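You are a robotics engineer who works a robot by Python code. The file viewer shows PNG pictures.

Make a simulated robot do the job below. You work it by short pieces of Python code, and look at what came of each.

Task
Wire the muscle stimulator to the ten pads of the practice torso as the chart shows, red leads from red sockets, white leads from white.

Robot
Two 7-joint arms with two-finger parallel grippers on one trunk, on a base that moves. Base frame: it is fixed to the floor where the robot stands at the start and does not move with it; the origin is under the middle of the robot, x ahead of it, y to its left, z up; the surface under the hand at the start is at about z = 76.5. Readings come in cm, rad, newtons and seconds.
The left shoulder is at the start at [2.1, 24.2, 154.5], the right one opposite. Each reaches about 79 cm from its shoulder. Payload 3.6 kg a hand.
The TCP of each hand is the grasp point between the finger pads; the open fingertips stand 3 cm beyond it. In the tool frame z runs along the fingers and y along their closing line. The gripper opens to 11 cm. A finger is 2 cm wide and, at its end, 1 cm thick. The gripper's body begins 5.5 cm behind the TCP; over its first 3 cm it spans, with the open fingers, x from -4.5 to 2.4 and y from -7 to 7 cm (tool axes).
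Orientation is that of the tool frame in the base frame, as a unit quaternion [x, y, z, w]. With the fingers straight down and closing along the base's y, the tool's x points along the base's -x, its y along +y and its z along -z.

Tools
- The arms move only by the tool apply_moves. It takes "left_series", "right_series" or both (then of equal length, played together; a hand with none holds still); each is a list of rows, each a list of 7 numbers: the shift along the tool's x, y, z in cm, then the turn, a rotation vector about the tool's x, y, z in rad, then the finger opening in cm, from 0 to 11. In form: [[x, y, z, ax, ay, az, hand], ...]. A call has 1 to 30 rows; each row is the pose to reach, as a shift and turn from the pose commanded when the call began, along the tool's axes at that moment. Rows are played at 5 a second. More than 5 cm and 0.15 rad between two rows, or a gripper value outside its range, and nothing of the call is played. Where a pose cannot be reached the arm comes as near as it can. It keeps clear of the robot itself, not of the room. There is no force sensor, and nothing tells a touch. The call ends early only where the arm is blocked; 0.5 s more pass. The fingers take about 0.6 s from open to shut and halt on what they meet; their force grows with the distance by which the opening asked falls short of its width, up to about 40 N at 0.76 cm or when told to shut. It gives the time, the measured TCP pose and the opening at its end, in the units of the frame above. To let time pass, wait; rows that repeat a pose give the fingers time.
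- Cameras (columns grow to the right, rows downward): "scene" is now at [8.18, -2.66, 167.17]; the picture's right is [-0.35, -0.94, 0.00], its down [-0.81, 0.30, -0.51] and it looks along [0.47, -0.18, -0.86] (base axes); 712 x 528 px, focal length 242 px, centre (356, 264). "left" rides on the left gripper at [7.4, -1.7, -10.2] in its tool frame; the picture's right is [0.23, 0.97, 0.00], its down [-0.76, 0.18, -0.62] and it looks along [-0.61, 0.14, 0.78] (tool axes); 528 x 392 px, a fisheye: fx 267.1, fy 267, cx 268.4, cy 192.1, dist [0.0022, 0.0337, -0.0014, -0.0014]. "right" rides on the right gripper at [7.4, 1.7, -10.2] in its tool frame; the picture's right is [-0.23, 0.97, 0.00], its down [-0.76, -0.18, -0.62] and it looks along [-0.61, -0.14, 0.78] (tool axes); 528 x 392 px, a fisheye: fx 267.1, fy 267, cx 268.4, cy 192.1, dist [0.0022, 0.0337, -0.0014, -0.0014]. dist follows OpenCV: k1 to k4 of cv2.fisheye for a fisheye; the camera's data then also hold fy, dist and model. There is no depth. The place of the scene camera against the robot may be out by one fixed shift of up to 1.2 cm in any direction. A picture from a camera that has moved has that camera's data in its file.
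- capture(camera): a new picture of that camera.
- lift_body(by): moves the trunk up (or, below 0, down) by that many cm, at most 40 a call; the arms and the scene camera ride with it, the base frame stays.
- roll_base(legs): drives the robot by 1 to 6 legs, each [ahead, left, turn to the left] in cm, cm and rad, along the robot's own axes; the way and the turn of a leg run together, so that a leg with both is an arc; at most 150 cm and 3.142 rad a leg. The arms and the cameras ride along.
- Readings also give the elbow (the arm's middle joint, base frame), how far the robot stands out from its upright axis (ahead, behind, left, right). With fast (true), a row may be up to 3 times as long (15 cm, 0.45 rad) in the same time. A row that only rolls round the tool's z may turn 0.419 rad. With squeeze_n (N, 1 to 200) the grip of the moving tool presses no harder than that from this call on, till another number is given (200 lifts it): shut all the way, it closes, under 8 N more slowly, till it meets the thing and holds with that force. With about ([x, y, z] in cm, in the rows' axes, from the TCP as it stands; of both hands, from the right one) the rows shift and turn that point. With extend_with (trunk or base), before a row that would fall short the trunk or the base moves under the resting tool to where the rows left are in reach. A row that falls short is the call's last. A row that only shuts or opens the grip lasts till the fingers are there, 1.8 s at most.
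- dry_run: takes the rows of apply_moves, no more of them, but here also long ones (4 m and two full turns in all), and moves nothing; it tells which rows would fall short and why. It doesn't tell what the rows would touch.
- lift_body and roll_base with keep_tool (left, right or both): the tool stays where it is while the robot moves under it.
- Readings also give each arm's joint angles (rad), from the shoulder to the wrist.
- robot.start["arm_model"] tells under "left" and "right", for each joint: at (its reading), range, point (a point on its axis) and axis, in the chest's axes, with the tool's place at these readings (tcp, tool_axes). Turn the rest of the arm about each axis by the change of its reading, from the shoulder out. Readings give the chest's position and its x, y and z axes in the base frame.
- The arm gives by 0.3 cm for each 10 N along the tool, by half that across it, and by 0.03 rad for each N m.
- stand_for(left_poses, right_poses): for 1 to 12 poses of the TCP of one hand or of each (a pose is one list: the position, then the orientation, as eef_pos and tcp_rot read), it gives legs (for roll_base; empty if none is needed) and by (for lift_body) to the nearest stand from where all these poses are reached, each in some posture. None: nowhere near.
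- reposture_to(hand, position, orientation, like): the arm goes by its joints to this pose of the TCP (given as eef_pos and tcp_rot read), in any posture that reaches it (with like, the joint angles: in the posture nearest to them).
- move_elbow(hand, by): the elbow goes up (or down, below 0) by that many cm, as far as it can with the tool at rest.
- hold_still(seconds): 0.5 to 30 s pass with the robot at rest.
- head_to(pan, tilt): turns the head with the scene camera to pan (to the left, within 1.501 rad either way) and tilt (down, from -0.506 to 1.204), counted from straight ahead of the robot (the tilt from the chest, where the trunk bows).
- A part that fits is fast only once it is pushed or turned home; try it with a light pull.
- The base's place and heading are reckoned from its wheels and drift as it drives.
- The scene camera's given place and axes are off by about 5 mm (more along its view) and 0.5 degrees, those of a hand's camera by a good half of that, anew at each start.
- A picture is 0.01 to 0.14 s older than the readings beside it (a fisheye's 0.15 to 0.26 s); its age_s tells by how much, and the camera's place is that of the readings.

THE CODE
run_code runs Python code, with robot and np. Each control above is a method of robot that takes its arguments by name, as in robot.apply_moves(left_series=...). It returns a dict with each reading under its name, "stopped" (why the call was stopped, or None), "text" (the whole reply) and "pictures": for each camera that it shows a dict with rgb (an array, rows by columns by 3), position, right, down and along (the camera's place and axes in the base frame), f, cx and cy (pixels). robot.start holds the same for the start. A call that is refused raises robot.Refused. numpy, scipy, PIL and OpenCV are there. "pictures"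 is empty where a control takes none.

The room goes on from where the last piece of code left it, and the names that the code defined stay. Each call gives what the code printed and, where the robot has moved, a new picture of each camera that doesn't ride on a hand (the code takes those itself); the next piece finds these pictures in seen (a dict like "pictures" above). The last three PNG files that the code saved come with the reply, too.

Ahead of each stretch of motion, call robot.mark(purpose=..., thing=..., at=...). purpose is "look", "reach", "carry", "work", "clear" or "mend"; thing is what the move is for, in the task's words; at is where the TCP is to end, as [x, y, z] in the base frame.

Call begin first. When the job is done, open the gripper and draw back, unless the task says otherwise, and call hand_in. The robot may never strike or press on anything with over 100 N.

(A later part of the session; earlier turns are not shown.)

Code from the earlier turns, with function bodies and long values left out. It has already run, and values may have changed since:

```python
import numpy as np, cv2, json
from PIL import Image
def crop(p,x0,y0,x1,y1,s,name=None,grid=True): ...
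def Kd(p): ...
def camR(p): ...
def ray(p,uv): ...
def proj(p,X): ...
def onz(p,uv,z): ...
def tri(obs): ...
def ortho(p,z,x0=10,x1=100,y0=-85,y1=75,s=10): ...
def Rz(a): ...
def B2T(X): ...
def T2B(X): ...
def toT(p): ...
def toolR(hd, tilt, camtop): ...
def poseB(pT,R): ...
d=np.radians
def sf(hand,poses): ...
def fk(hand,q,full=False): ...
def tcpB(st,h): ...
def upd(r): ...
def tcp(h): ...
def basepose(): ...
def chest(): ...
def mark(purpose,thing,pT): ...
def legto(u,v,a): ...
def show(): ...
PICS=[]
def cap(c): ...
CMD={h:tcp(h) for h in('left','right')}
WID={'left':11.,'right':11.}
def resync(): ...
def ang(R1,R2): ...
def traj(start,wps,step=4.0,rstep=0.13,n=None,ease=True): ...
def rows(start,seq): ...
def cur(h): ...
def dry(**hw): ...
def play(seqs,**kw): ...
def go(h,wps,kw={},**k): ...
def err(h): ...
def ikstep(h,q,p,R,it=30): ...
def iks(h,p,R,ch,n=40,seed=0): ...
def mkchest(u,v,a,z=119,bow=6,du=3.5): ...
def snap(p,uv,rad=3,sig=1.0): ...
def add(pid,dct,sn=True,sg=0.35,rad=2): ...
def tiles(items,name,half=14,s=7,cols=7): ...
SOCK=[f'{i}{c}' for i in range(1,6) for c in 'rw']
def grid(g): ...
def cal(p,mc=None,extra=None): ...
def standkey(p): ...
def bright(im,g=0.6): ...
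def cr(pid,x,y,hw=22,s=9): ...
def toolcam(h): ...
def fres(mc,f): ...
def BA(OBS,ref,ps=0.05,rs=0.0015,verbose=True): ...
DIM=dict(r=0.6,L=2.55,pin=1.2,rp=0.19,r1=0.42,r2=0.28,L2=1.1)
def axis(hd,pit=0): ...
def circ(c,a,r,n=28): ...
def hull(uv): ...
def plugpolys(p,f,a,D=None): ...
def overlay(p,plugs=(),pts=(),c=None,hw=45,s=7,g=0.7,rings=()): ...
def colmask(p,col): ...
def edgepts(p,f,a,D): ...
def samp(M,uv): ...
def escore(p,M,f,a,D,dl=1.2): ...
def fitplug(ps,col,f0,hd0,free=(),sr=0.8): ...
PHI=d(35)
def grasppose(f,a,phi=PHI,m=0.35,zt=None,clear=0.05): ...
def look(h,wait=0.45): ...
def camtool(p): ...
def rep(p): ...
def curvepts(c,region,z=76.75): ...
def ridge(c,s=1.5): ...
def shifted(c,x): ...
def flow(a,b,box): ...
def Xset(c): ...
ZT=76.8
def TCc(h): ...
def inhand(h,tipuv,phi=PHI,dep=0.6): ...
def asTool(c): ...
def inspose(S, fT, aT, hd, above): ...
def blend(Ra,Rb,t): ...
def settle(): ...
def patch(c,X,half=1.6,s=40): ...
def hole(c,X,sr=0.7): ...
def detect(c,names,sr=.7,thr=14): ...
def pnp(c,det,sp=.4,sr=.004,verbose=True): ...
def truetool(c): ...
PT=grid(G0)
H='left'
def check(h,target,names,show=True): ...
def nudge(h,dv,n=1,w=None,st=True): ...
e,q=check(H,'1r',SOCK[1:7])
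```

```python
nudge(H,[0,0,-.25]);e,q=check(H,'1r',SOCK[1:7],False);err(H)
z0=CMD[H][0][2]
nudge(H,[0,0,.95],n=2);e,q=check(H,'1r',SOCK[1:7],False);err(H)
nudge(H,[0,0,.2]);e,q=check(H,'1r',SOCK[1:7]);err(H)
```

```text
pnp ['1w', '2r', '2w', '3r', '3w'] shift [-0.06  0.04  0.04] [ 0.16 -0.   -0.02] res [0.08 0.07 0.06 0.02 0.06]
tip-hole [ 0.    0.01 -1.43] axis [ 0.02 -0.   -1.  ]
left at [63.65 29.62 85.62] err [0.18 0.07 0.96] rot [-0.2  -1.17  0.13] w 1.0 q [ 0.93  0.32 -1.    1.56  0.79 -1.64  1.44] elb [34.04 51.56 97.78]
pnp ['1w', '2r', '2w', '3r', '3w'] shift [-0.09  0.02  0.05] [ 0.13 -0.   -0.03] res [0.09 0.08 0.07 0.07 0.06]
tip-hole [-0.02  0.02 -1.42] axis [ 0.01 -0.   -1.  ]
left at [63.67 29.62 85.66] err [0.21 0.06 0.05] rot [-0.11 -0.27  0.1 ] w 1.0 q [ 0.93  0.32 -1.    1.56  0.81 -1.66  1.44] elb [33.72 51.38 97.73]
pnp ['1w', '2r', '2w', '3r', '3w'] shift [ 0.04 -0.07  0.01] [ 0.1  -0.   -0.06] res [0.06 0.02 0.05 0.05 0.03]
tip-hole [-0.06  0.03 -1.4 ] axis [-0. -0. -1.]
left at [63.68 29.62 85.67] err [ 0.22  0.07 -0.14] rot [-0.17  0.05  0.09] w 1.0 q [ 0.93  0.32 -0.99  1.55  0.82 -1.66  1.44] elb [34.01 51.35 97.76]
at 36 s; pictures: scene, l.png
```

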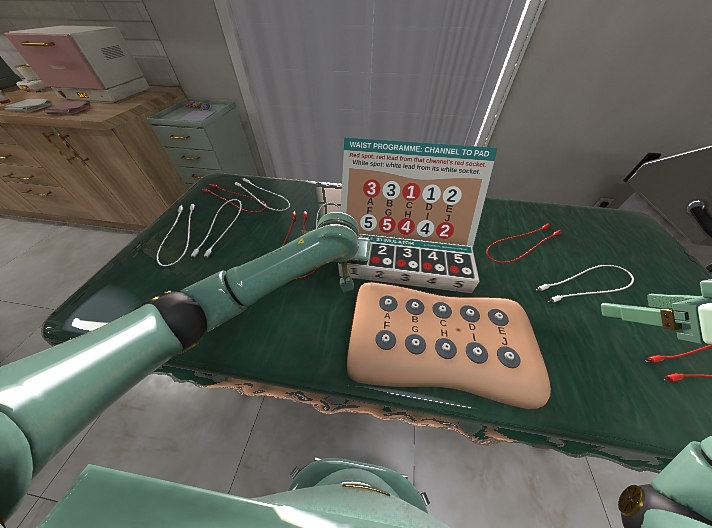

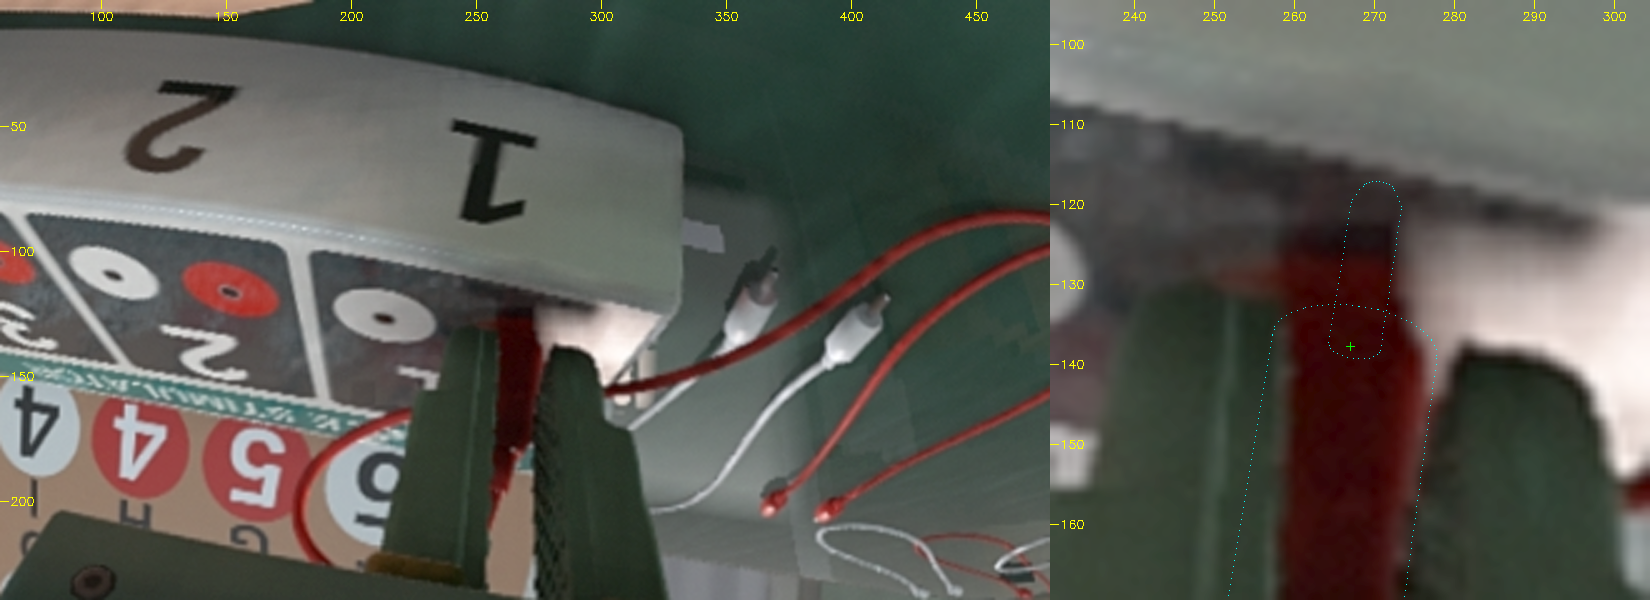

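```python
ZP=ZT+0.6
q17=pnp(cal(PICS[17]),detect(cal(PICS[17]),SOCK[:7]))
fa,aa=fitplug([q17,q],'w',onz(q17,(399.5,89),ZP)[0],d(180),sr=.6)
fb,ab=fitplug([q17],'w',onz(q17,(359.5,85),ZP)[0],d(180),sr=.6)
Image.fromarray(overlay(q17,[(fa,aa),(fb,ab)],c=(380,95),hw=50,s=7)).save('l.png')
print(onz(q17,[(368,177),(390,180)],ZP))
```

```text
pnp ['1r', '1w', '2r', '2w', '3r', '3w', '4r'] shift [0.01 0.01 0.03] [ 0.06 -0.    0.01] res [0.07 0.17 0.09 0.03 0.08 0.02 0.06]
plug [67.27 41.14 77.4 ] hd -169.5 pit 0.0 score 0.71 {}
plug [68.07 37.34 77.4 ] hd -169.8 pit 0.0 score 0.57 {}
[[87.07 49.44 77.4 ]
 [86.17 53.25 77.4 ]]
at 36 s; pictures: l.png
```

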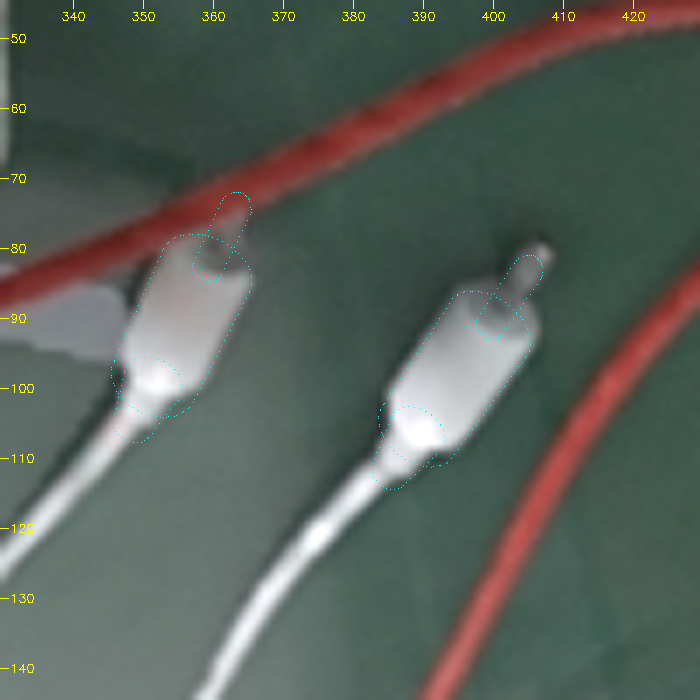

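```python
def release(h,w=2.1):
    p0,R0=CMD[h];play({h:[(p0,R0,w)]})
def topR(a): return toolR(np.arctan2(a[1],a[0]),0,True)
def toppose(f,a,back=1.3,zt=None):
    R=topR(a);p=f-axis(np.arctan2(a[1],a[0]))*back;p[2]=(ZT if zt is None else zt)+2.95+.1
    return p,R
tp,tR=toppose(fa,aa)
mark('clear','red plug in socket 1 red',CMD[H][0]+[-3,0,6])
release(H)
p0,R0=CMD[H]
seq=traj(cur(H),[(p0+[-1.8,0,3.2],R0,2.2),(p0+[-4,3,8],blend(R0,tR,.3),2.6),(tp+[-8,0,9],tR,3.2)],step=3,rstep=.11)
mark('reach','left plug of the white lead beside the stimulator',tp)
play({H:seq});err(H)
upd(robot.roll_base(legs=[legto(11.7,20,0)]));settle();resync();show();STAND=2
c=look(H,0);s=look('scene',0)
Image.fromarray(bright(crop(c,0,0,528,260,2.5),.8)).save('l.png')
Image.fromarray(bright(crop(s,100,150,500,400,3.5),.8)).save('s.png')
```

```text
left at [60.5  41.29 89.33] err [-0.06 -0.09  0.48] rot [-0.58 -0.04  0.36] w 3.25 q [ 1.05  0.42 -0.74  1.38  1.74 -2.37  1.65] elb [ 35.6   55.16 101.91]
t 41.0 base [11.6  19.54 -0.01] chest [ 17.45  19.67 118.52] bow 8.6 out [61.2, 30.3, 43.0, 49.0]
left [68.61 40.98 89.42] w 3.25 q [ 1.05  0.42 -0.74  1.38  1.74 -2.37  1.65] elbow [ 44.02  54.5  101.71]
right [ 53.8  -20.24 100.01] w 7.98 q [0.39 0.33 0.63 2.27 2.64 2.87 1.43] elbow [ 28.11 -15.95  90.7 ]
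at 41 s; pictures: scene, l.png, s.png
```

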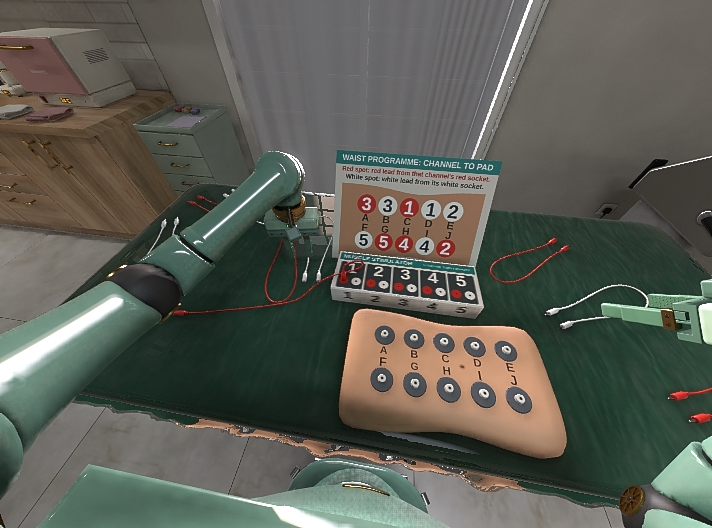

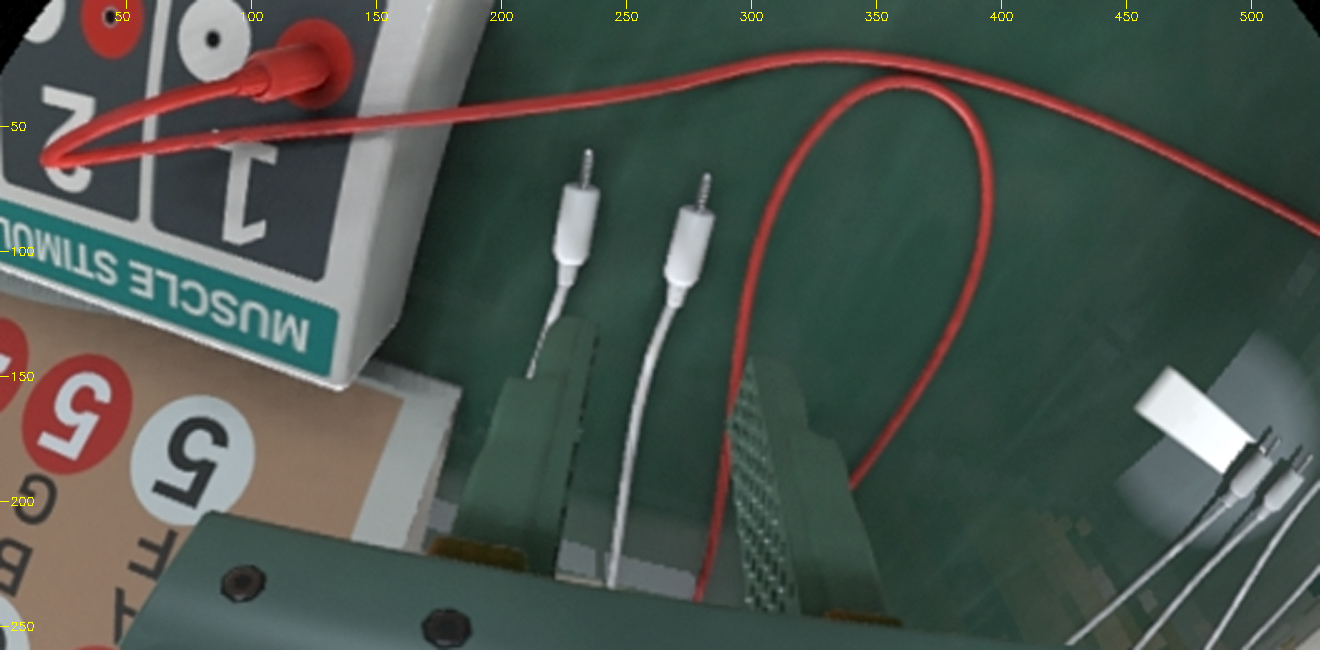

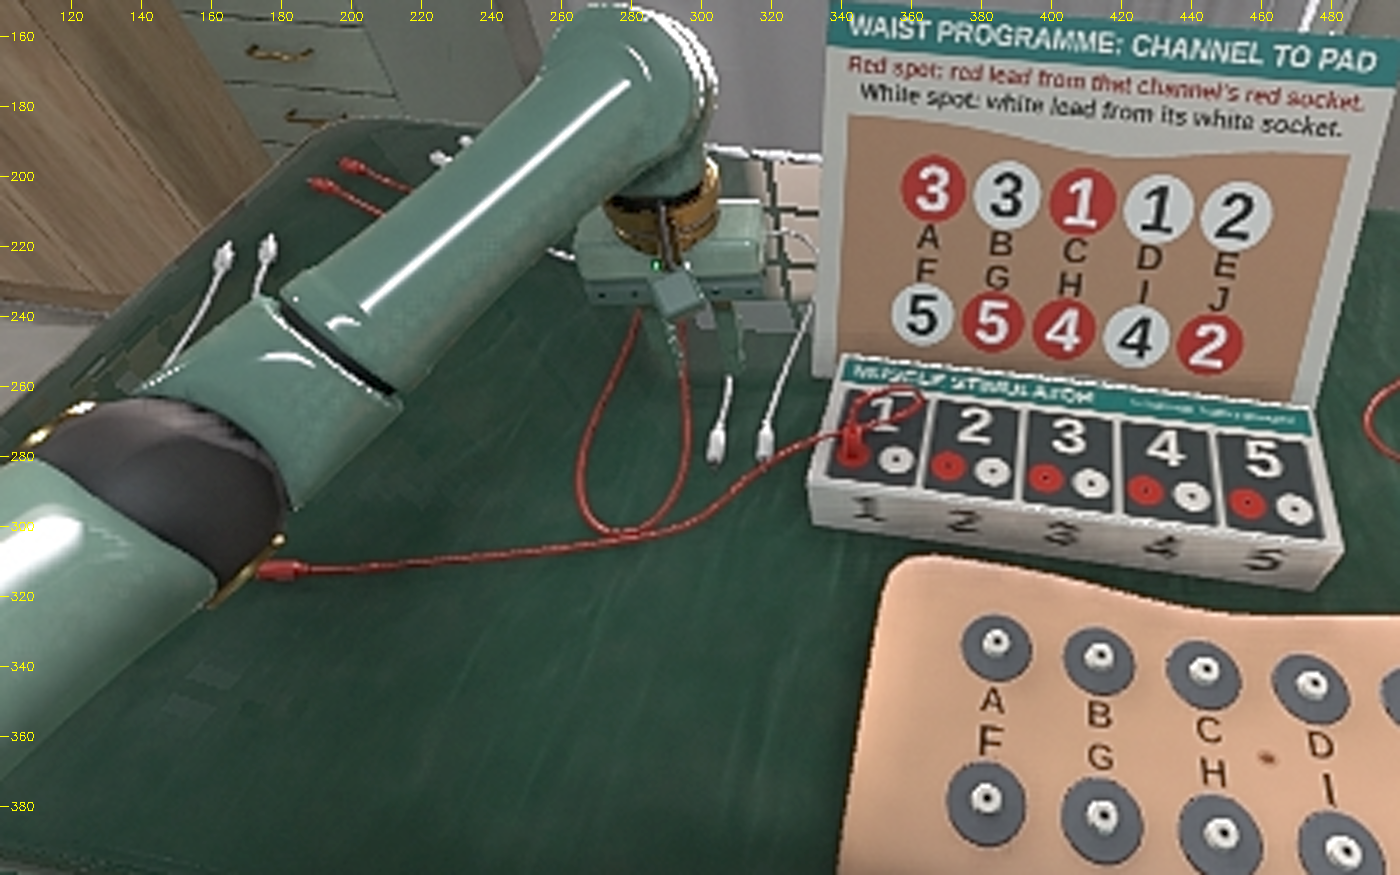

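```python
fa,aa=fitplug([c],'w',onz(c,(279,85),ZP)[0],d(-170),sr=.5)
fb,ab=fitplug([c],'w',onz(c,(233,76),ZP)[0],d(-170),sr=.5)
print('size check');fitplug([c],'w',fa,d(-170),free=('z',),sr=.2)
def cmdoff(c):
    t,R=truetool(c);return CMD[c['cam']][0]-t
off=cmdoff(c);print(off)
tp,tR=toppose(fa,aa);tp=tp+off+[0,0,.1]
go(H,[(tp+[0,0,3],tR,2.8),(tp,tR,2.8)],step=2.6)
play({H:[(tp,tR,0)]});err(H)
pR=topR(axis(d(98)));pk=np.array([43,67,tp[2]+.15])
mark('carry','free end of the white lead, laid out in reach',pk)
seq=traj(cur(H),[(tp+[-1,.5,5],tR,0),(np.array([54,47,89.]),blend(tR,pR,.35),0),(pk+[1,-3,5],pR,0),(pk,pR,0)],step=3.5)
print(dry(left=seq))
```

```text
plug [67.25 41.12 77.4 ] hd -170.0 pit 0.0 score 0.88 {}
plug [67.99 37.24 77.4 ] hd -170.2 pit 0.0 score 0.84 {}
size check
plug [67.42 41.19 76.78] hd -169.7 pit 0.0 score 0.9 {}
[-0.09  0.2   0.01]
left at [68.41 41.57 80.02] err [-0.04  0.03  0.06] rot [0.08 0.14 0.26] w 2.83 q [ 0.92  0.37 -0.73  1.21  1.41 -2.05  1.35] elb [41.98 53.33 98.53]
left at [68.44 41.55 80.06] err [-0.    0.02  0.1 ] rot [0.08 0.14 0.26] w 1.01 q [ 0.93  0.37 -0.73  1.21  1.41 -2.05  1.35] elb [41.85 53.47 98.44]
every row is in reach
at 43 s; pictures: scene
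```

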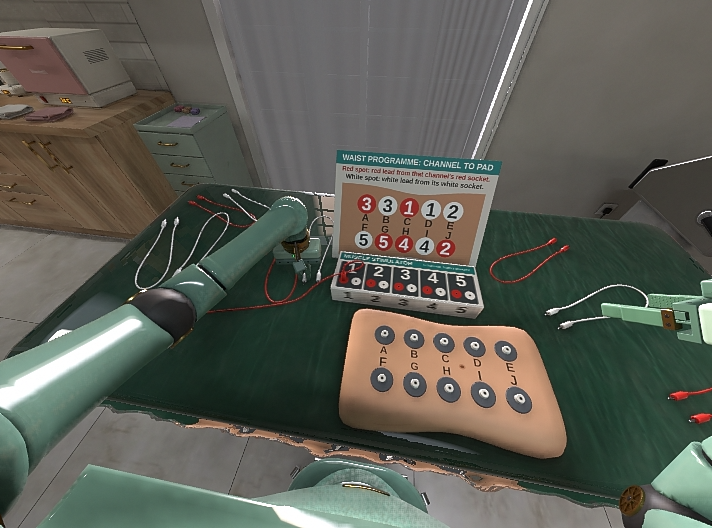

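```python
play({H:seq});err(H);release(H,2.4)
tp,tR=toppose(fb,ab)
mark('reach','second plug of the white lead',tp)
p0,R0=CMD[H]
seq=traj(cur(H),[(p0+[1,-1,5],R0,2.6),(np.array([57,50,91.]),blend(R0,tR,.6),2.8),(tp+[0,.3,7],tR,2.8)],step=3.8)
play({H:seq});settle();err(H)
c=look(H,0);s=look('scene',0)
Image.fromarray(bright(crop(c,0,0,528,260,2.5),.8)).save('l.png')
```

```text
left at [42.98 67.02 79.99] err [-0.02  0.02 -0.12] rot [ 0.04 -0.16 -0.07] w 1.01 q [-0.21  0.73  0.36  1.97  1.55 -2.16 -0.66] elb [14.26 65.53 96.24]
left at [69.4  37.78 86.6 ] err [ 0.13  0.01 -0.25] rot [ 0.33  0.09 -0.26] w 2.76 q [ 1.07  0.34 -0.81  1.27  1.62 -2.24  1.58] elb [ 44.82  52.26 101.71]
at 52 s; pictures: scene, l.png
```

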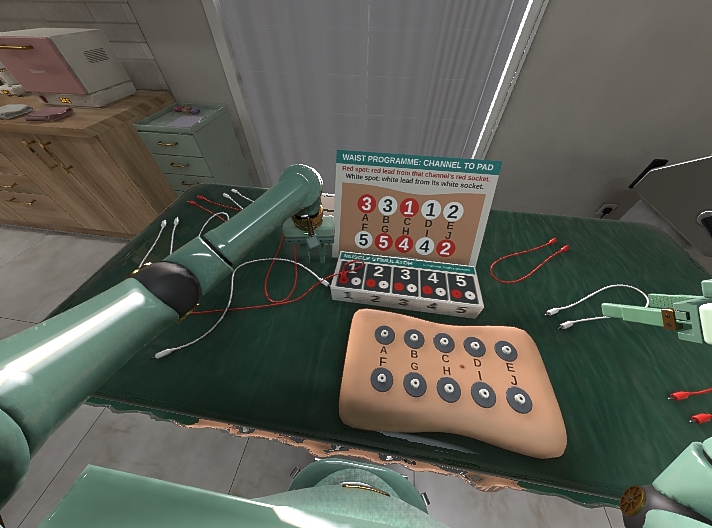

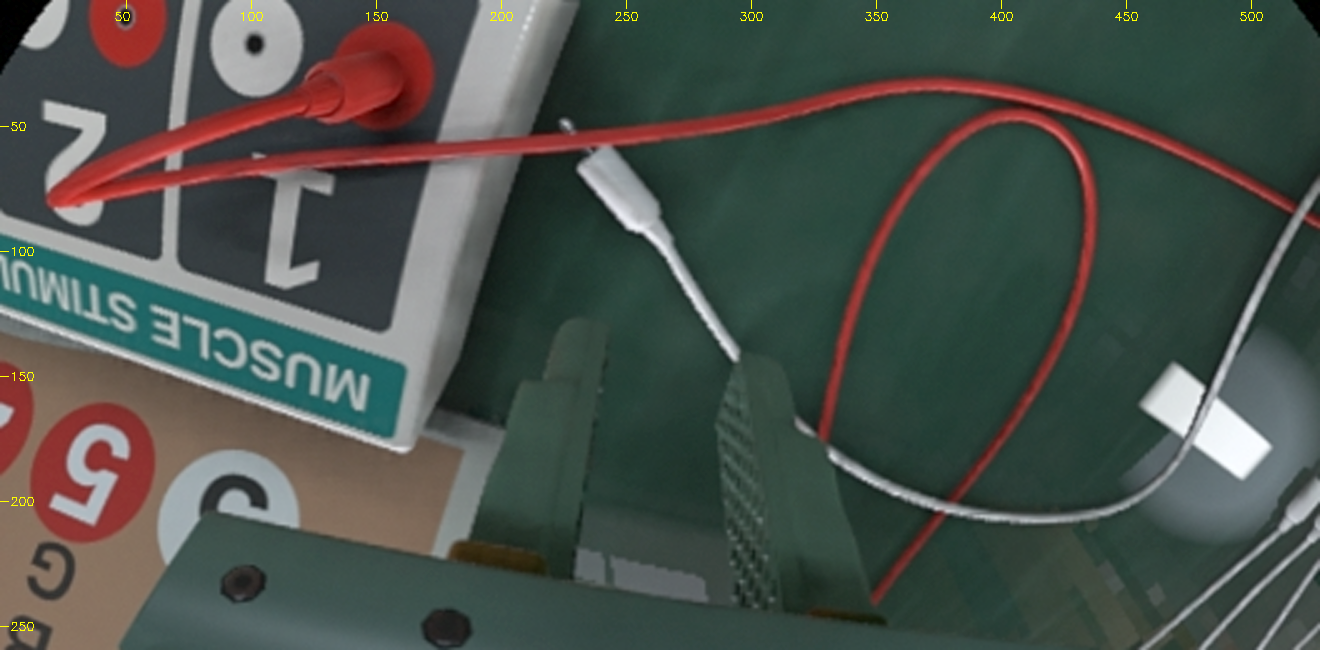

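```python
fb,ab=fitplug([c],'w',onz(c,(236,61),ZP)[0],d(-125),sr=.5)
Image.fromarray(overlay(c,[(fb,ab)],hw=40,s=7)).save('l.png')
cprev=cal(PICS[c['id']-2])
for uv in [(205,58.5),(225,56),(250,53.5),(275,50)]:
    dr=ray(c,uv)[0];best=None
    M=colmask(cprev,'r');zs=np.linspace(78,84,120);Xs=c['position']+dr*((zs-c['position'][2])/dr[2])[:,None];m=samp(M,proj(cal(PICS[s['id']]),Xs));m2=samp(colmask(s,'r'),proj(s,Xs))
    print(uv,Xs[m2.argmax()],m2.max())
for dh in (0,12,22):
  for ph in (35,42):
    hd=np.arctan2(ab[1],ab[0])+d(dh);mid=fb-ab*1.6
    gp,gR=grasppose(mid+axis(hd)*1.6,axis(hd),d(ph))
    seq=traj(cur(H),[(gp+[1,2,7],gR,3),(gp,gR,3)])
    print(dh,ph,gp,dry(left=seq)[:400])
```

```text
plug [66.95 34.31 77.4 ] hd -120.1 pit 0.0 score 0.8 {}
(205, 58.5) [66.21 32.82 82.49] 0.87288594
(225, 56) [65.83 33.75 81.98] 0.9345039
(250, 53.5) [65.35 34.97 81.18] 0.53987443
(275, 50) [64.72 36.27 80.37] 0.74790734
0 35 [68.63 37.2  79.36] left hand would fall short: row 9, 10, 11, 12, 13, 14 (row 9: the arm is stretched; short by 0.1 cm and 0.087 rad; the last pose is in reach with the trunk moved by -15.0 cm; with extend_with the robot looks for a place from which the rows are in reach)
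0 42 [68.56 37.08 79.57] left hand would fall short: row 11, 12, 13 (row 11: the arm is stretched; short by 2.2 cm and 0.017 rad; the last pose is in reach with the trunk moved by -10.0 cm; with extend_with the robot looks for a place from which the rows are in reach)
12 35 [68.3  37.34 79.36] left hand would fall short: row 14, 15 (row 14: the arm is stretched; short by 0.8 cm and 0.0 rad; the last pose is in reach with the trunk moved by -10.0 cm; with extend_with the robot looks for a place from which the rows are in reach)
12 42 [68.26 37.22 79.57] every row is in reach
22 35 [68.   37.41 79.36] every row is in reach
22 42 [67.98 37.29 79.57] every row is in reach
at 52 s; pictures: scene, l.png
```

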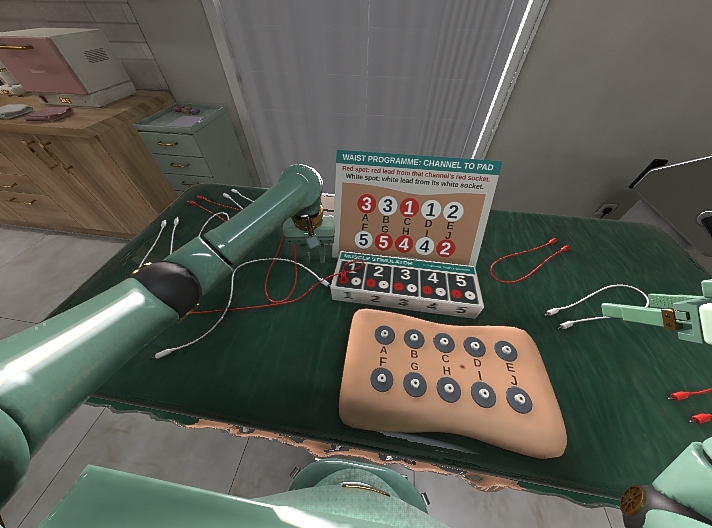

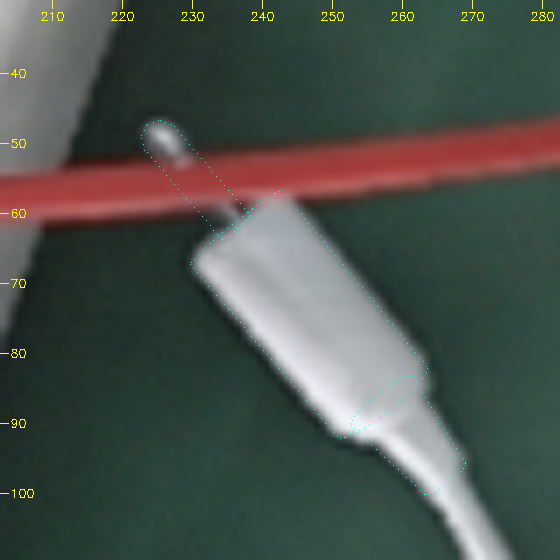

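```python
print('red arch apex',tri([(c,(21,80)),(s,(362.5,263))]))
def grasp2(f,a,dh=0,phi=PHI,**k):
    hd=np.arctan2(a[1],a[0])+dh;mid=f-axis(hd-dh)*1.6
    return grasppose(mid+axis(hd)*1.6,axis(hd),phi,**k)
PH=d(38);gp,gR=grasp2(fb,ab,d(16),PH);hdv=axis(d(-104))
seq=traj(cur(H),[(gp-hdv*3+[0,0,6.5],gR,2.9),(gp-hdv*1.5+[0,0,2.0],gR,2.9)],step=2.5)
print(dry(left=seq+[(gp,gR,2.9)]))
mark('reach','second plug of the white lead',gp)
play({H:seq});settle();err(H)
c=look(H,0)
fb,ab=fitplug([c],'w',fb,d(-120),sr=.5);fitplug([c],'w',fb,d(-120),sr=.2,free=('z',))
Image.fromarray(np.hstack([bright(crop(c,60,0,480,240,2.5),.8),overlay(c,[(fb,ab)],hw=50,s=6)])).save('l.png')
```

```text
red arch apex (array([67.98, 24.91, 86.93]), [array([ 3. , -4.9]), array([ 0.3, -1. ])])
every row is in reach
left at [68.44 38.52 81.32] err [-0.09 -0.27 -0.13] rot [ 0.21 -0.34 -0.27] w 2.85 q [ 1.02  0.33 -0.56  0.62  2.16 -1.98  1.94] elb [ 44.26  52.41 100.7 ]
plug [67.09 34.53 77.4 ] hd -120.1 pit 0.0 score 0.77 {}
plug [66.98 34.3  76.88] hd -120.0 pit 0.0 score 0.8 {}
at 56 s; pictures: scene, l.png
```

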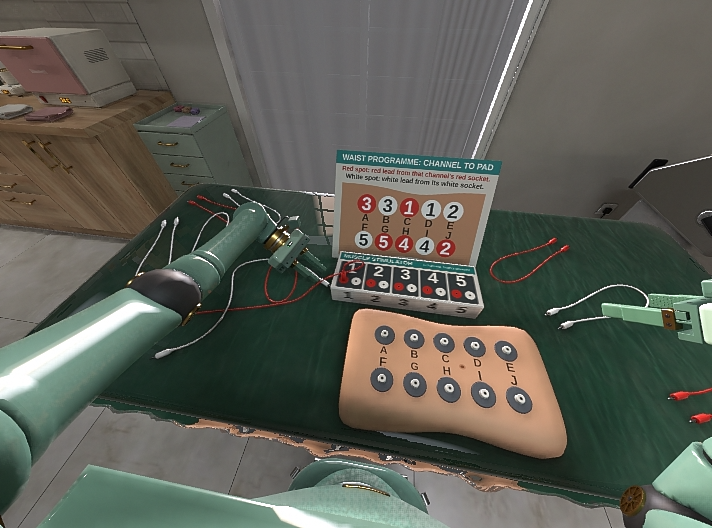

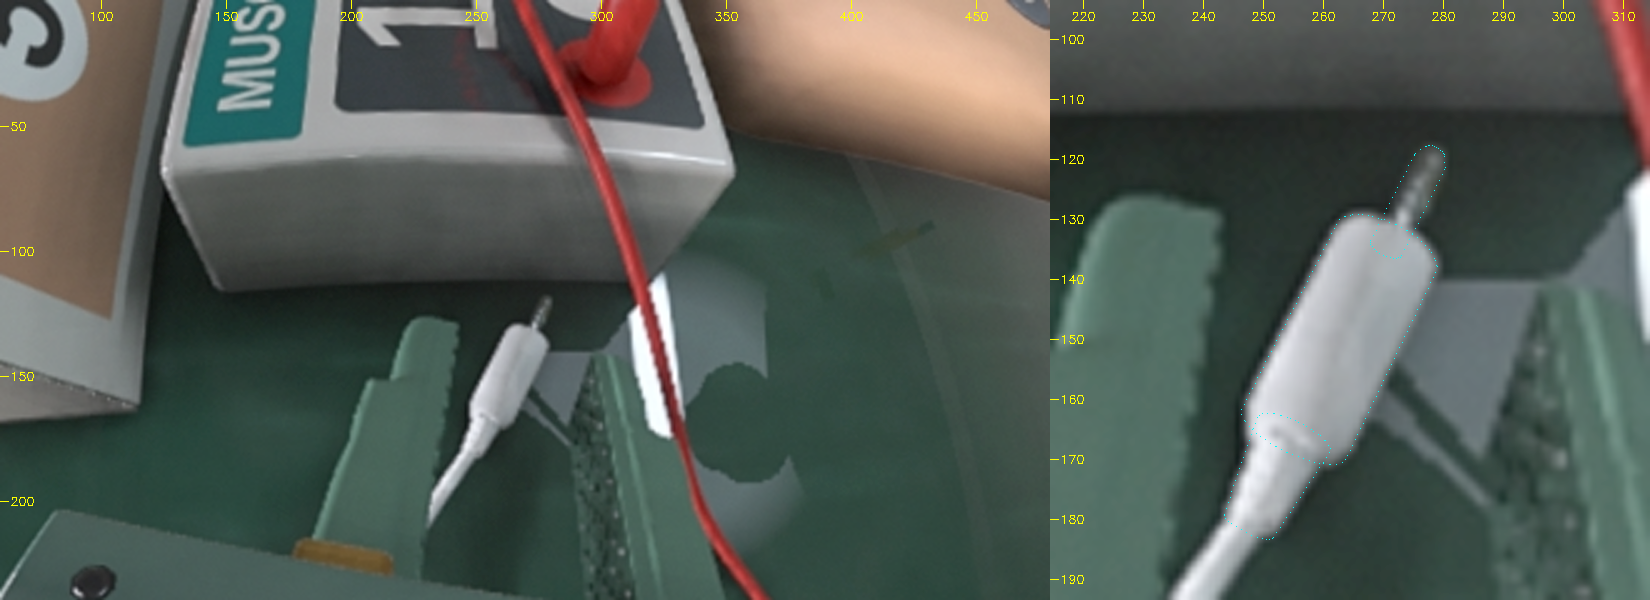

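```python
fb,ab=fitplug([c],'w',np.array([67,34.35,77.0]),d(-120),sr=.2)
gp,gR=grasp2(fb,ab,d(16),PH,zt=76.35,clear=0)
t,R=truetool(c);off=CMD[H][0]-t;gR2=CMD[H][1]@R.T@gR
go(H,[(gp+off,gR2,2.7)],n=3)
play({H:[(CMD[H][0],CMD[H][1],0)]});err(H)
c=look(H,0);t,R=truetool(c);print('corner',t+R@[-1,0,2.94])
cg=c
Image.fromarray(bright(crop(c,225,95,315,205,7),.8)).save('l.png')
```

```text
plug [67.01 34.35 77.  ] hd -119.7 pit 0.0 score 0.8 {}
left at [68.29 37.7  79.3 ] err [0.06 0.1  0.09] rot [0.02 0.04 0.15] w 2.74 q [ 1.02  0.28 -0.56  0.53  2.12 -1.92  1.86] elb [ 44.5   51.2  100.66]
left at [68.18 37.54 79.08] err [-0.05 -0.06 -0.13] rot [0.02 0.04 0.15] w 1.04 q [ 1.02  0.28 -0.56  0.52  2.11 -1.92  1.86] elb [ 44.25  50.92 100.79]
corner [67.89 35.81 76.54]
at 58 s; pictures: scene, l.png
```

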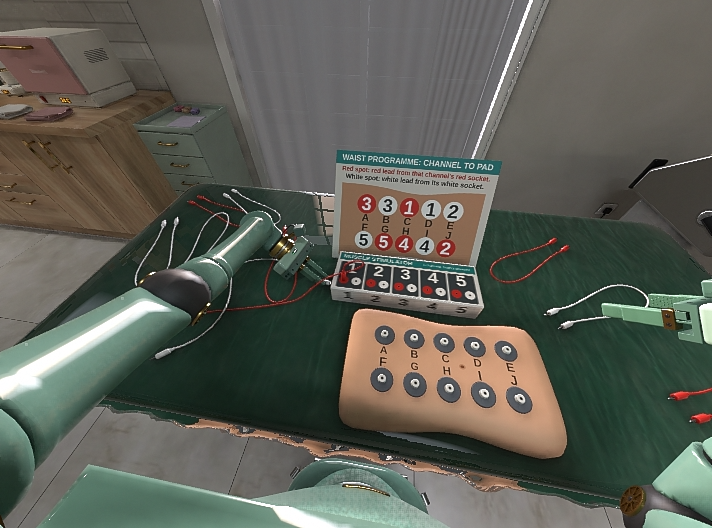

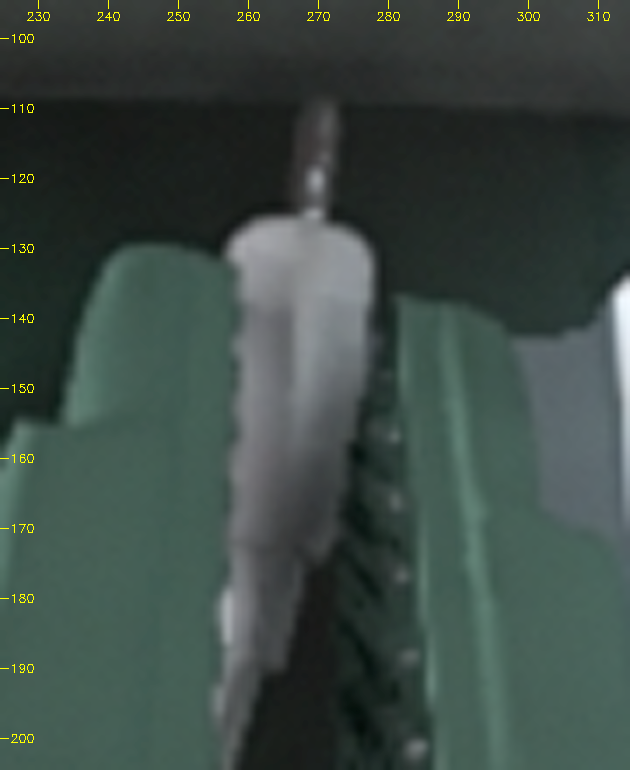

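```python
def inhand(h,tipuv,phi=PHI,dep=0.6,yaw=None):
    c=TCc(h);dr=ray(c,tipuv)[0];a=np.array([np.sin(phi),0,np.cos(phi)]);n=np.array([np.cos(phi),0,-np.sin(phi)])
    p0=np.array([-1,0,2.9])+dep*n
    t=((p0-c['position'])@n)/(dr@n);tip=c['position']+t*dr
    if yaw is None:
        g=p0-a*.25;g[1]=Y0[h];a=tip-g;a/=np.linalg.norm(a)
    return tip-a*DIM['pin'],a
Y0={'left':0.02,'right':0.0}
fT,aT=inhand(H,(270.1,109.4),PH,.56);print(fT,aT)
Image.fromarray(overlay(asTool(cg),[(fT,aT)],hw=48,s=7)).save('l.png')
ip,iR=inspose(PT['1w'],fT,aT,d(8),2.0);R0=CMD[H][1];p0=CMD[H][0]
mark('carry','white lead to socket 1 white',ip)
seq=traj(cur(H),[(p0+[1,3,2],R0,0),(p0+[2,5,9],blend(R0,iR,.15),0),(np.array([68,36,97.]),blend(R0,iR,.6),0),(ip+[0,.5,6],iR,0),(ip+[-1.5,0,.5],iR,0)],step=3.2,rstep=.11)
print(len(seq),dry(left=seq))
```

```text
[ 0.68 -0.06  4.15] [ 0.62 -0.03  0.79]
22 every row is in reach
at 58 s; pictures: scene, l.png
```

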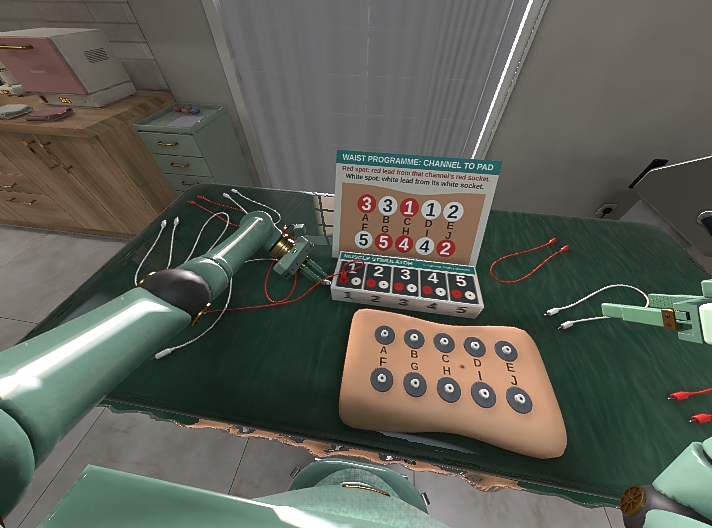

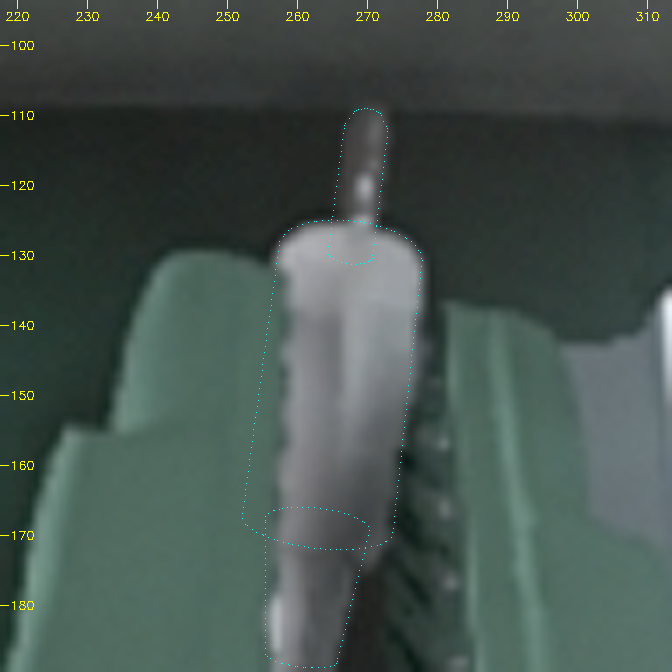

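```python
play({H:seq});settle();err(H)
def check(h,target,names,show=True,sr=.7):
    c=look(h,0);c=shifted(c,REG[h]);det=detect(c,names,sr=sr)
    q=pnp(c,det);dd=np.array([np.linalg.norm(proj(q,PT[k])[0]-v) for k,v in det.items()])
    if dd.max()>1.0 and len(det)>2:
        det={k:v for (k,v),x in zip(det.items(),dd) if x<max(1.0,np.sort(dd)[1]+.01)};q=pnp(c,det)
    t,R=truetool(q);fw=t+R@fT;aw=R@aT;e=fw+DIM['pin']*aw-PT[target]
    REG[h][:3]+=q['position']-c['position']
    print('tip-hole',e,'axis',aw)
    if show:
        Image.fromarray(np.hstack([bright(crop(q,60,0,480,240,2.5),.8),overlay(q,[(fw,aw)],pts=[PT[target]],c=proj(q,fw+aw*.3)[0],hw=37.5,s=8)[:600,:600]])).save('l.png')
    return e,q
REG={'left':np.zeros(6),'right':np.zeros(6)}
e,q=check(H,'1w',SOCK[1:8])
```

```text
left at [62.21 25.82 89.81] err [ 0.16 -0.24 -0.17] rot [-0.03  0.14 -0.12] w 1.03 q [ 1.01  0.33 -1.23  1.91  1.06 -2.22  2.15] elb [43.1  51.   99.24]
pnp ['1w', '2r', '2w', '3r', '3w', '4r'] shift [ 0.13  0.02 -0.02] [ 0.12 -0.01  0.01] res [0.09 0.07 0.09 0.08 0.01 0.06]
tip-hole [-1.24 -0.16  2.46] axis [-0.  0. -1.]
at 63 s; pictures: scene, l.png
```

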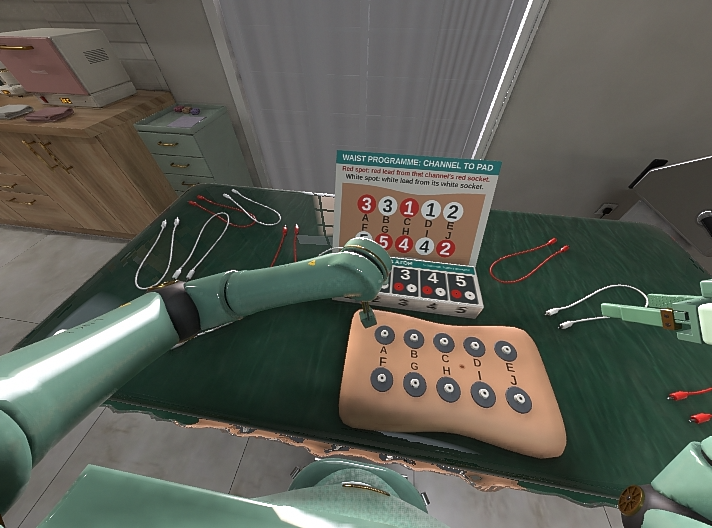

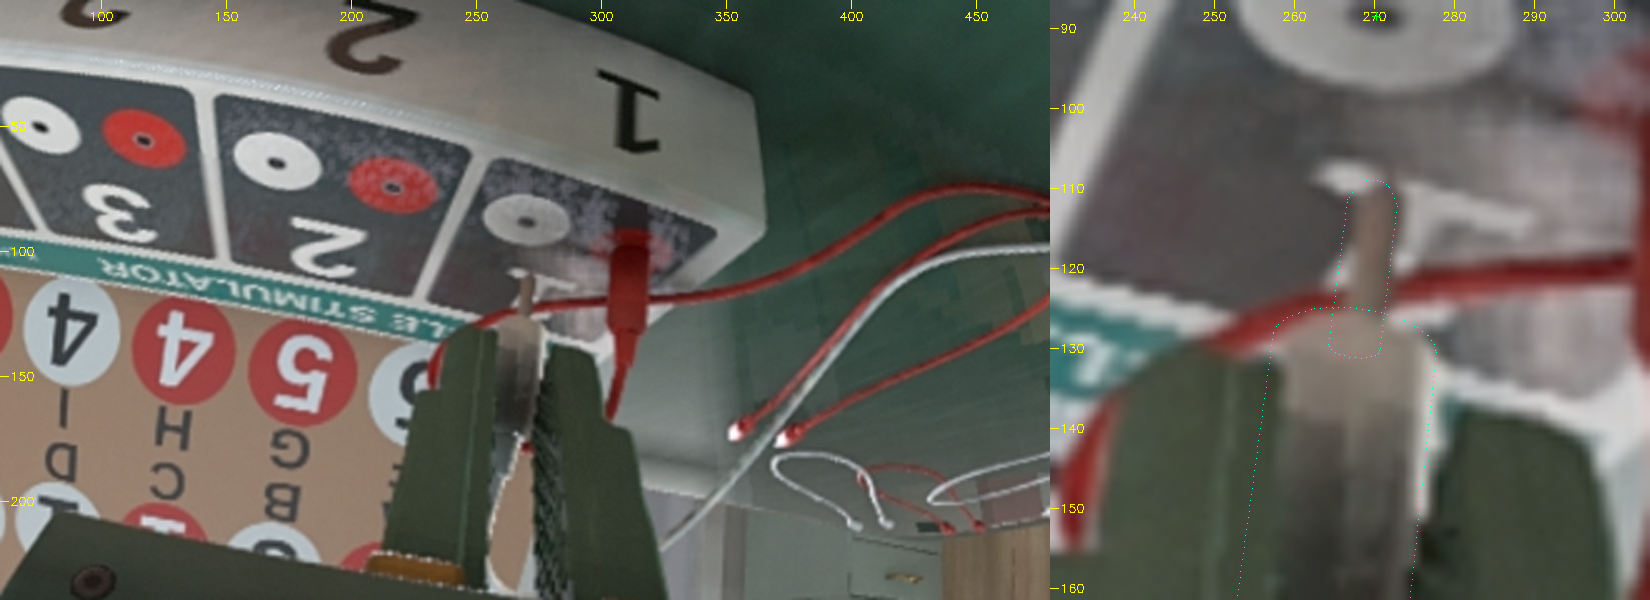

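```python
def approach(h,target,names,e,tol=.09):
    dv=-e+[0,0,.3];p0,R0=CMD[h]
    play({h:traj(cur(h),[(p0+dv*[.9,.9,.6],R0,0),(p0+dv,R0,0)],n=3)});settle()
    e,q=check(h,target,names)
    for _ in range(2):
        if np.hypot(*e[:2])<2*tol:break
        nudge(h,-e+[0,0,.22]);e,q=check(h,target,names)
    return e,q
def start(h,target,names,e):
    p0,R0=CMD[h]
    play({h:[(p0-e*[1,1,0]+[0,0,min(0,.15-e[2])],R0,0),(p0-e+[0,0,-.25],R0,0),(p0-e+[0,0,-.65],R0,0)]});settle()
    return check(h,target,names)
e,q=approach(H,'1w',SOCK[2:8],e)
mark('work','press white plug into socket 1 white',CMD[H][0]+[0,0,-1.8])
e,q=start(H,'1w',SOCK[2:8],e);err(H)
```

```text
pnp ['2r', '2w', '3r', '3w', '4r'] shift [-0.03  0.02  0.01] [ 0.13  0.   -0.04] res [0.03 0.04 0.09 0.   0.08]
tip-hole [-0.1   0.06  0.27] axis [-0.  0. -1.]
pnp ['2r', '2w', '3r', '3w'] shift [ 0.06  0.08 -0.06] [ 0.05  0.   -0.  ] res [0.03 0.04 0.08 0.06]
tip-hole [ 0.19  0.03 -0.3 ] axis [ 0.01 -0.   -1.  ]
left at [63.56 26.   87.1 ] err [ 0.17 -0.16  0.21] rot [-0.07 -0.73 -0.1 ] w 1.03 q [ 1.    0.33 -1.28  1.83  0.93 -2.05  2.06] elb [43.19 51.31 98.82]
at 66 s; pictures: scene, l.png
```

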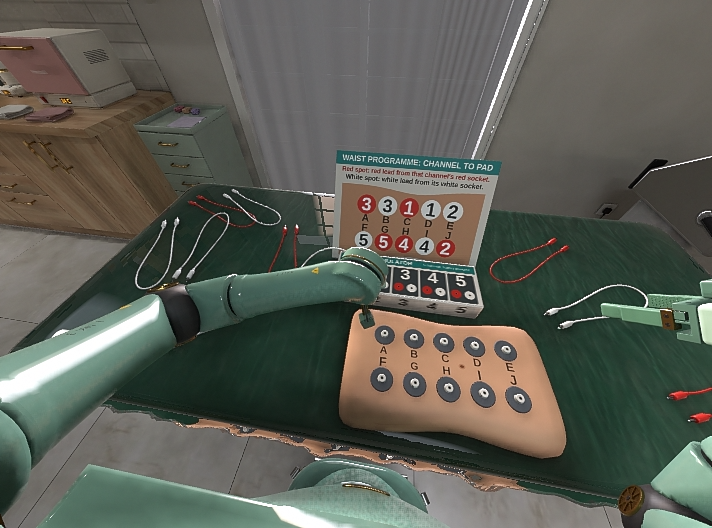

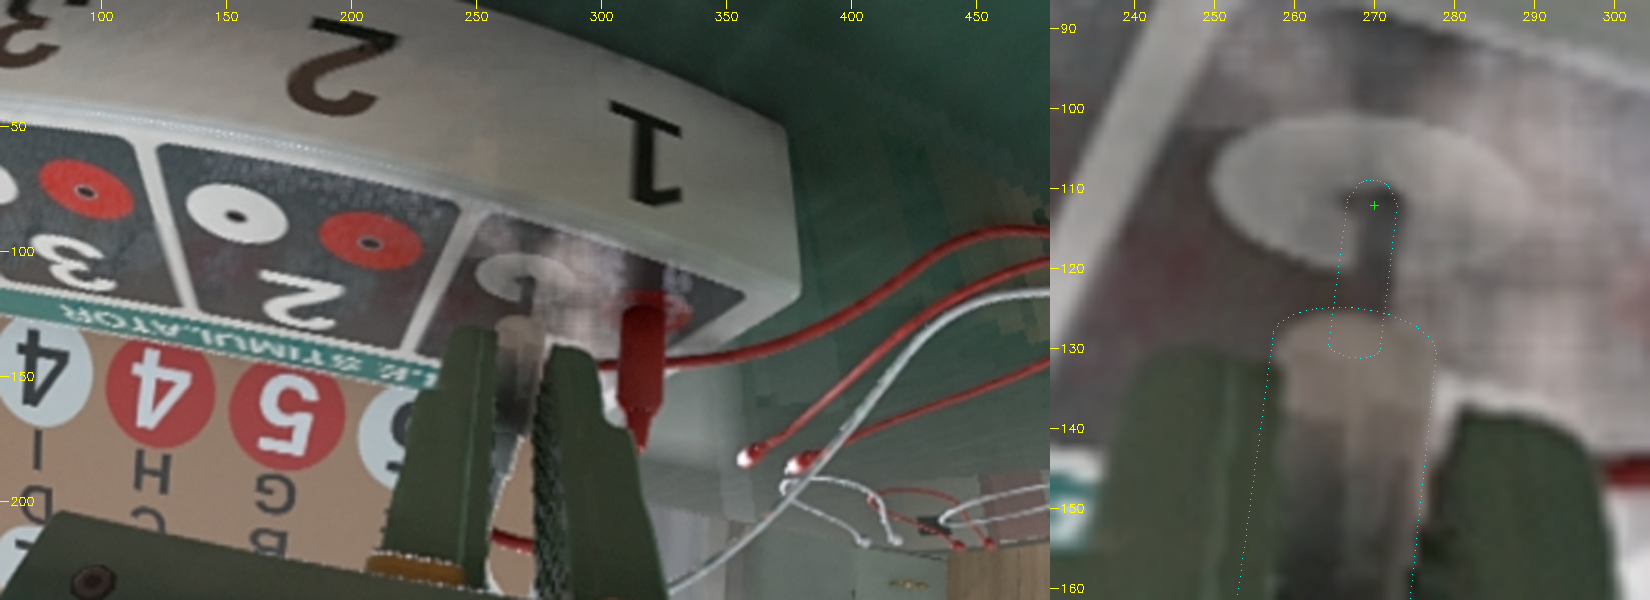

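```python
nudge(H,[.13,.02,-.4],n=2);e,q=check(H,'1w',SOCK[2:8]);err(H)
```

```text
pnp ['2r', '2w', '3r', '3w'] shift [-0.07 -0.08  0.12] [ 0.07 -0.01 -0.03] res [0.05 0.05 0.08 0.07]
tip-hole [ 0.25 -0.02 -0.87] axis [ 0.01 -0.   -1.  ]
left at [63.68 26.   86.63] err [ 0.16 -0.18  0.14] rot [-0.1  -0.47 -0.19] w 1.03 q [ 0.99  0.33 -1.28  1.81  0.91 -2.03  2.05] elb [42.81 51.17 98.85]
at 67 s; pictures: scene, l.png
```

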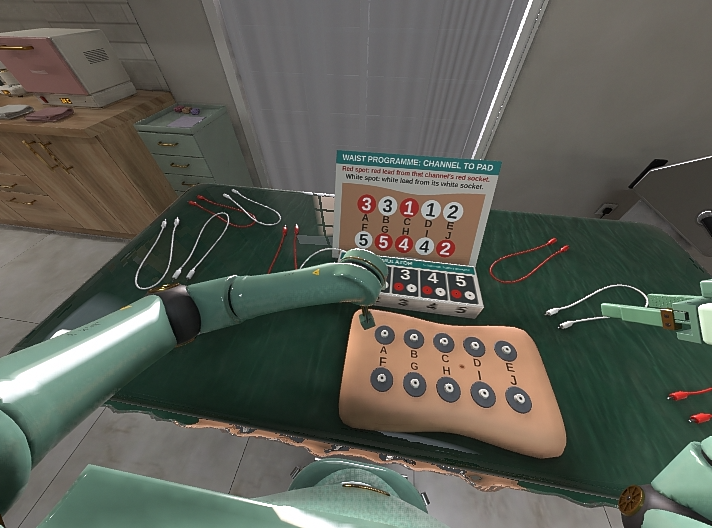

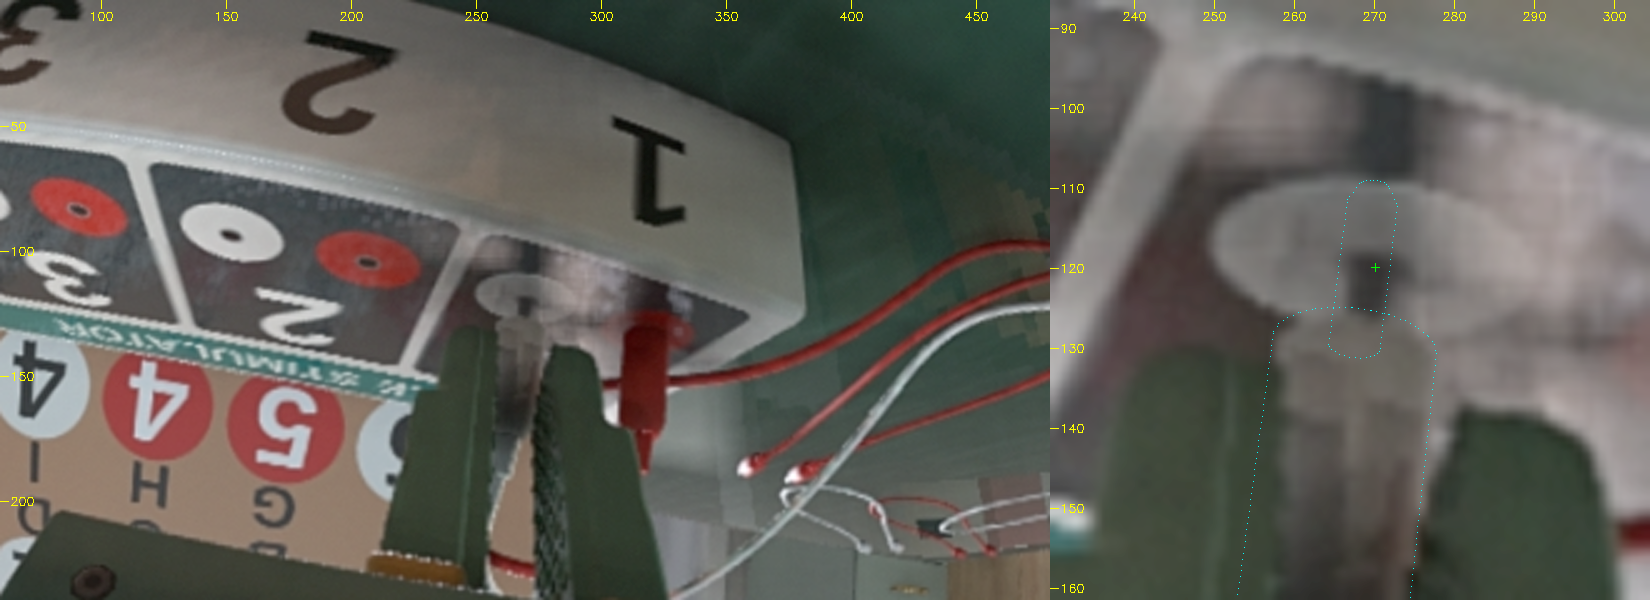

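```python
nudge(H,[0.03,0,-1.1],n=3);e1,q=check(H,'1w',SOCK[2:8],False);err(H)
nudge(H,[0,0,.95],n=2);e2,q=check(H,'1w',SOCK[2:8]);err(H)
```

```text
pnp ['2r', '2w', '3r', '3w'] shift [ 0.03  0.05 -0.07] [0.09 0.   0.  ] res [0.05 0.02 0.1  0.08]
tip-hole [ 0.24 -0.02 -1.54] axis [ 0.02 -0.   -1.  ]
left at [63.49 25.92 85.91] err [-0.07 -0.25  0.52] rot [-0.19 -1.13 -0.18] w 1.03 q [ 0.98  0.34 -1.3   1.8   0.88 -2.    2.05] elb [42.99 51.24 98.51]
pnp ['2r', '2w', '3r', '3w'] shift [-0.06 -0.12 -0.03] [ 0.02  0.   -0.  ] res [0.02 0.04 0.08 0.06]
tip-hole [ 0.23 -0.02 -1.53] axis [-0.   -0.01 -1.  ]
left at [63.55 26.09 85.96] err [-0.   -0.09 -0.38] rot [-0.45  0.04 -0.27] w 1.03 q [ 1.    0.34 -1.3   1.8   0.91 -2.    2.05] elb [42.5  51.67 98.97]
at 70 s; pictures: scene, l.png
```

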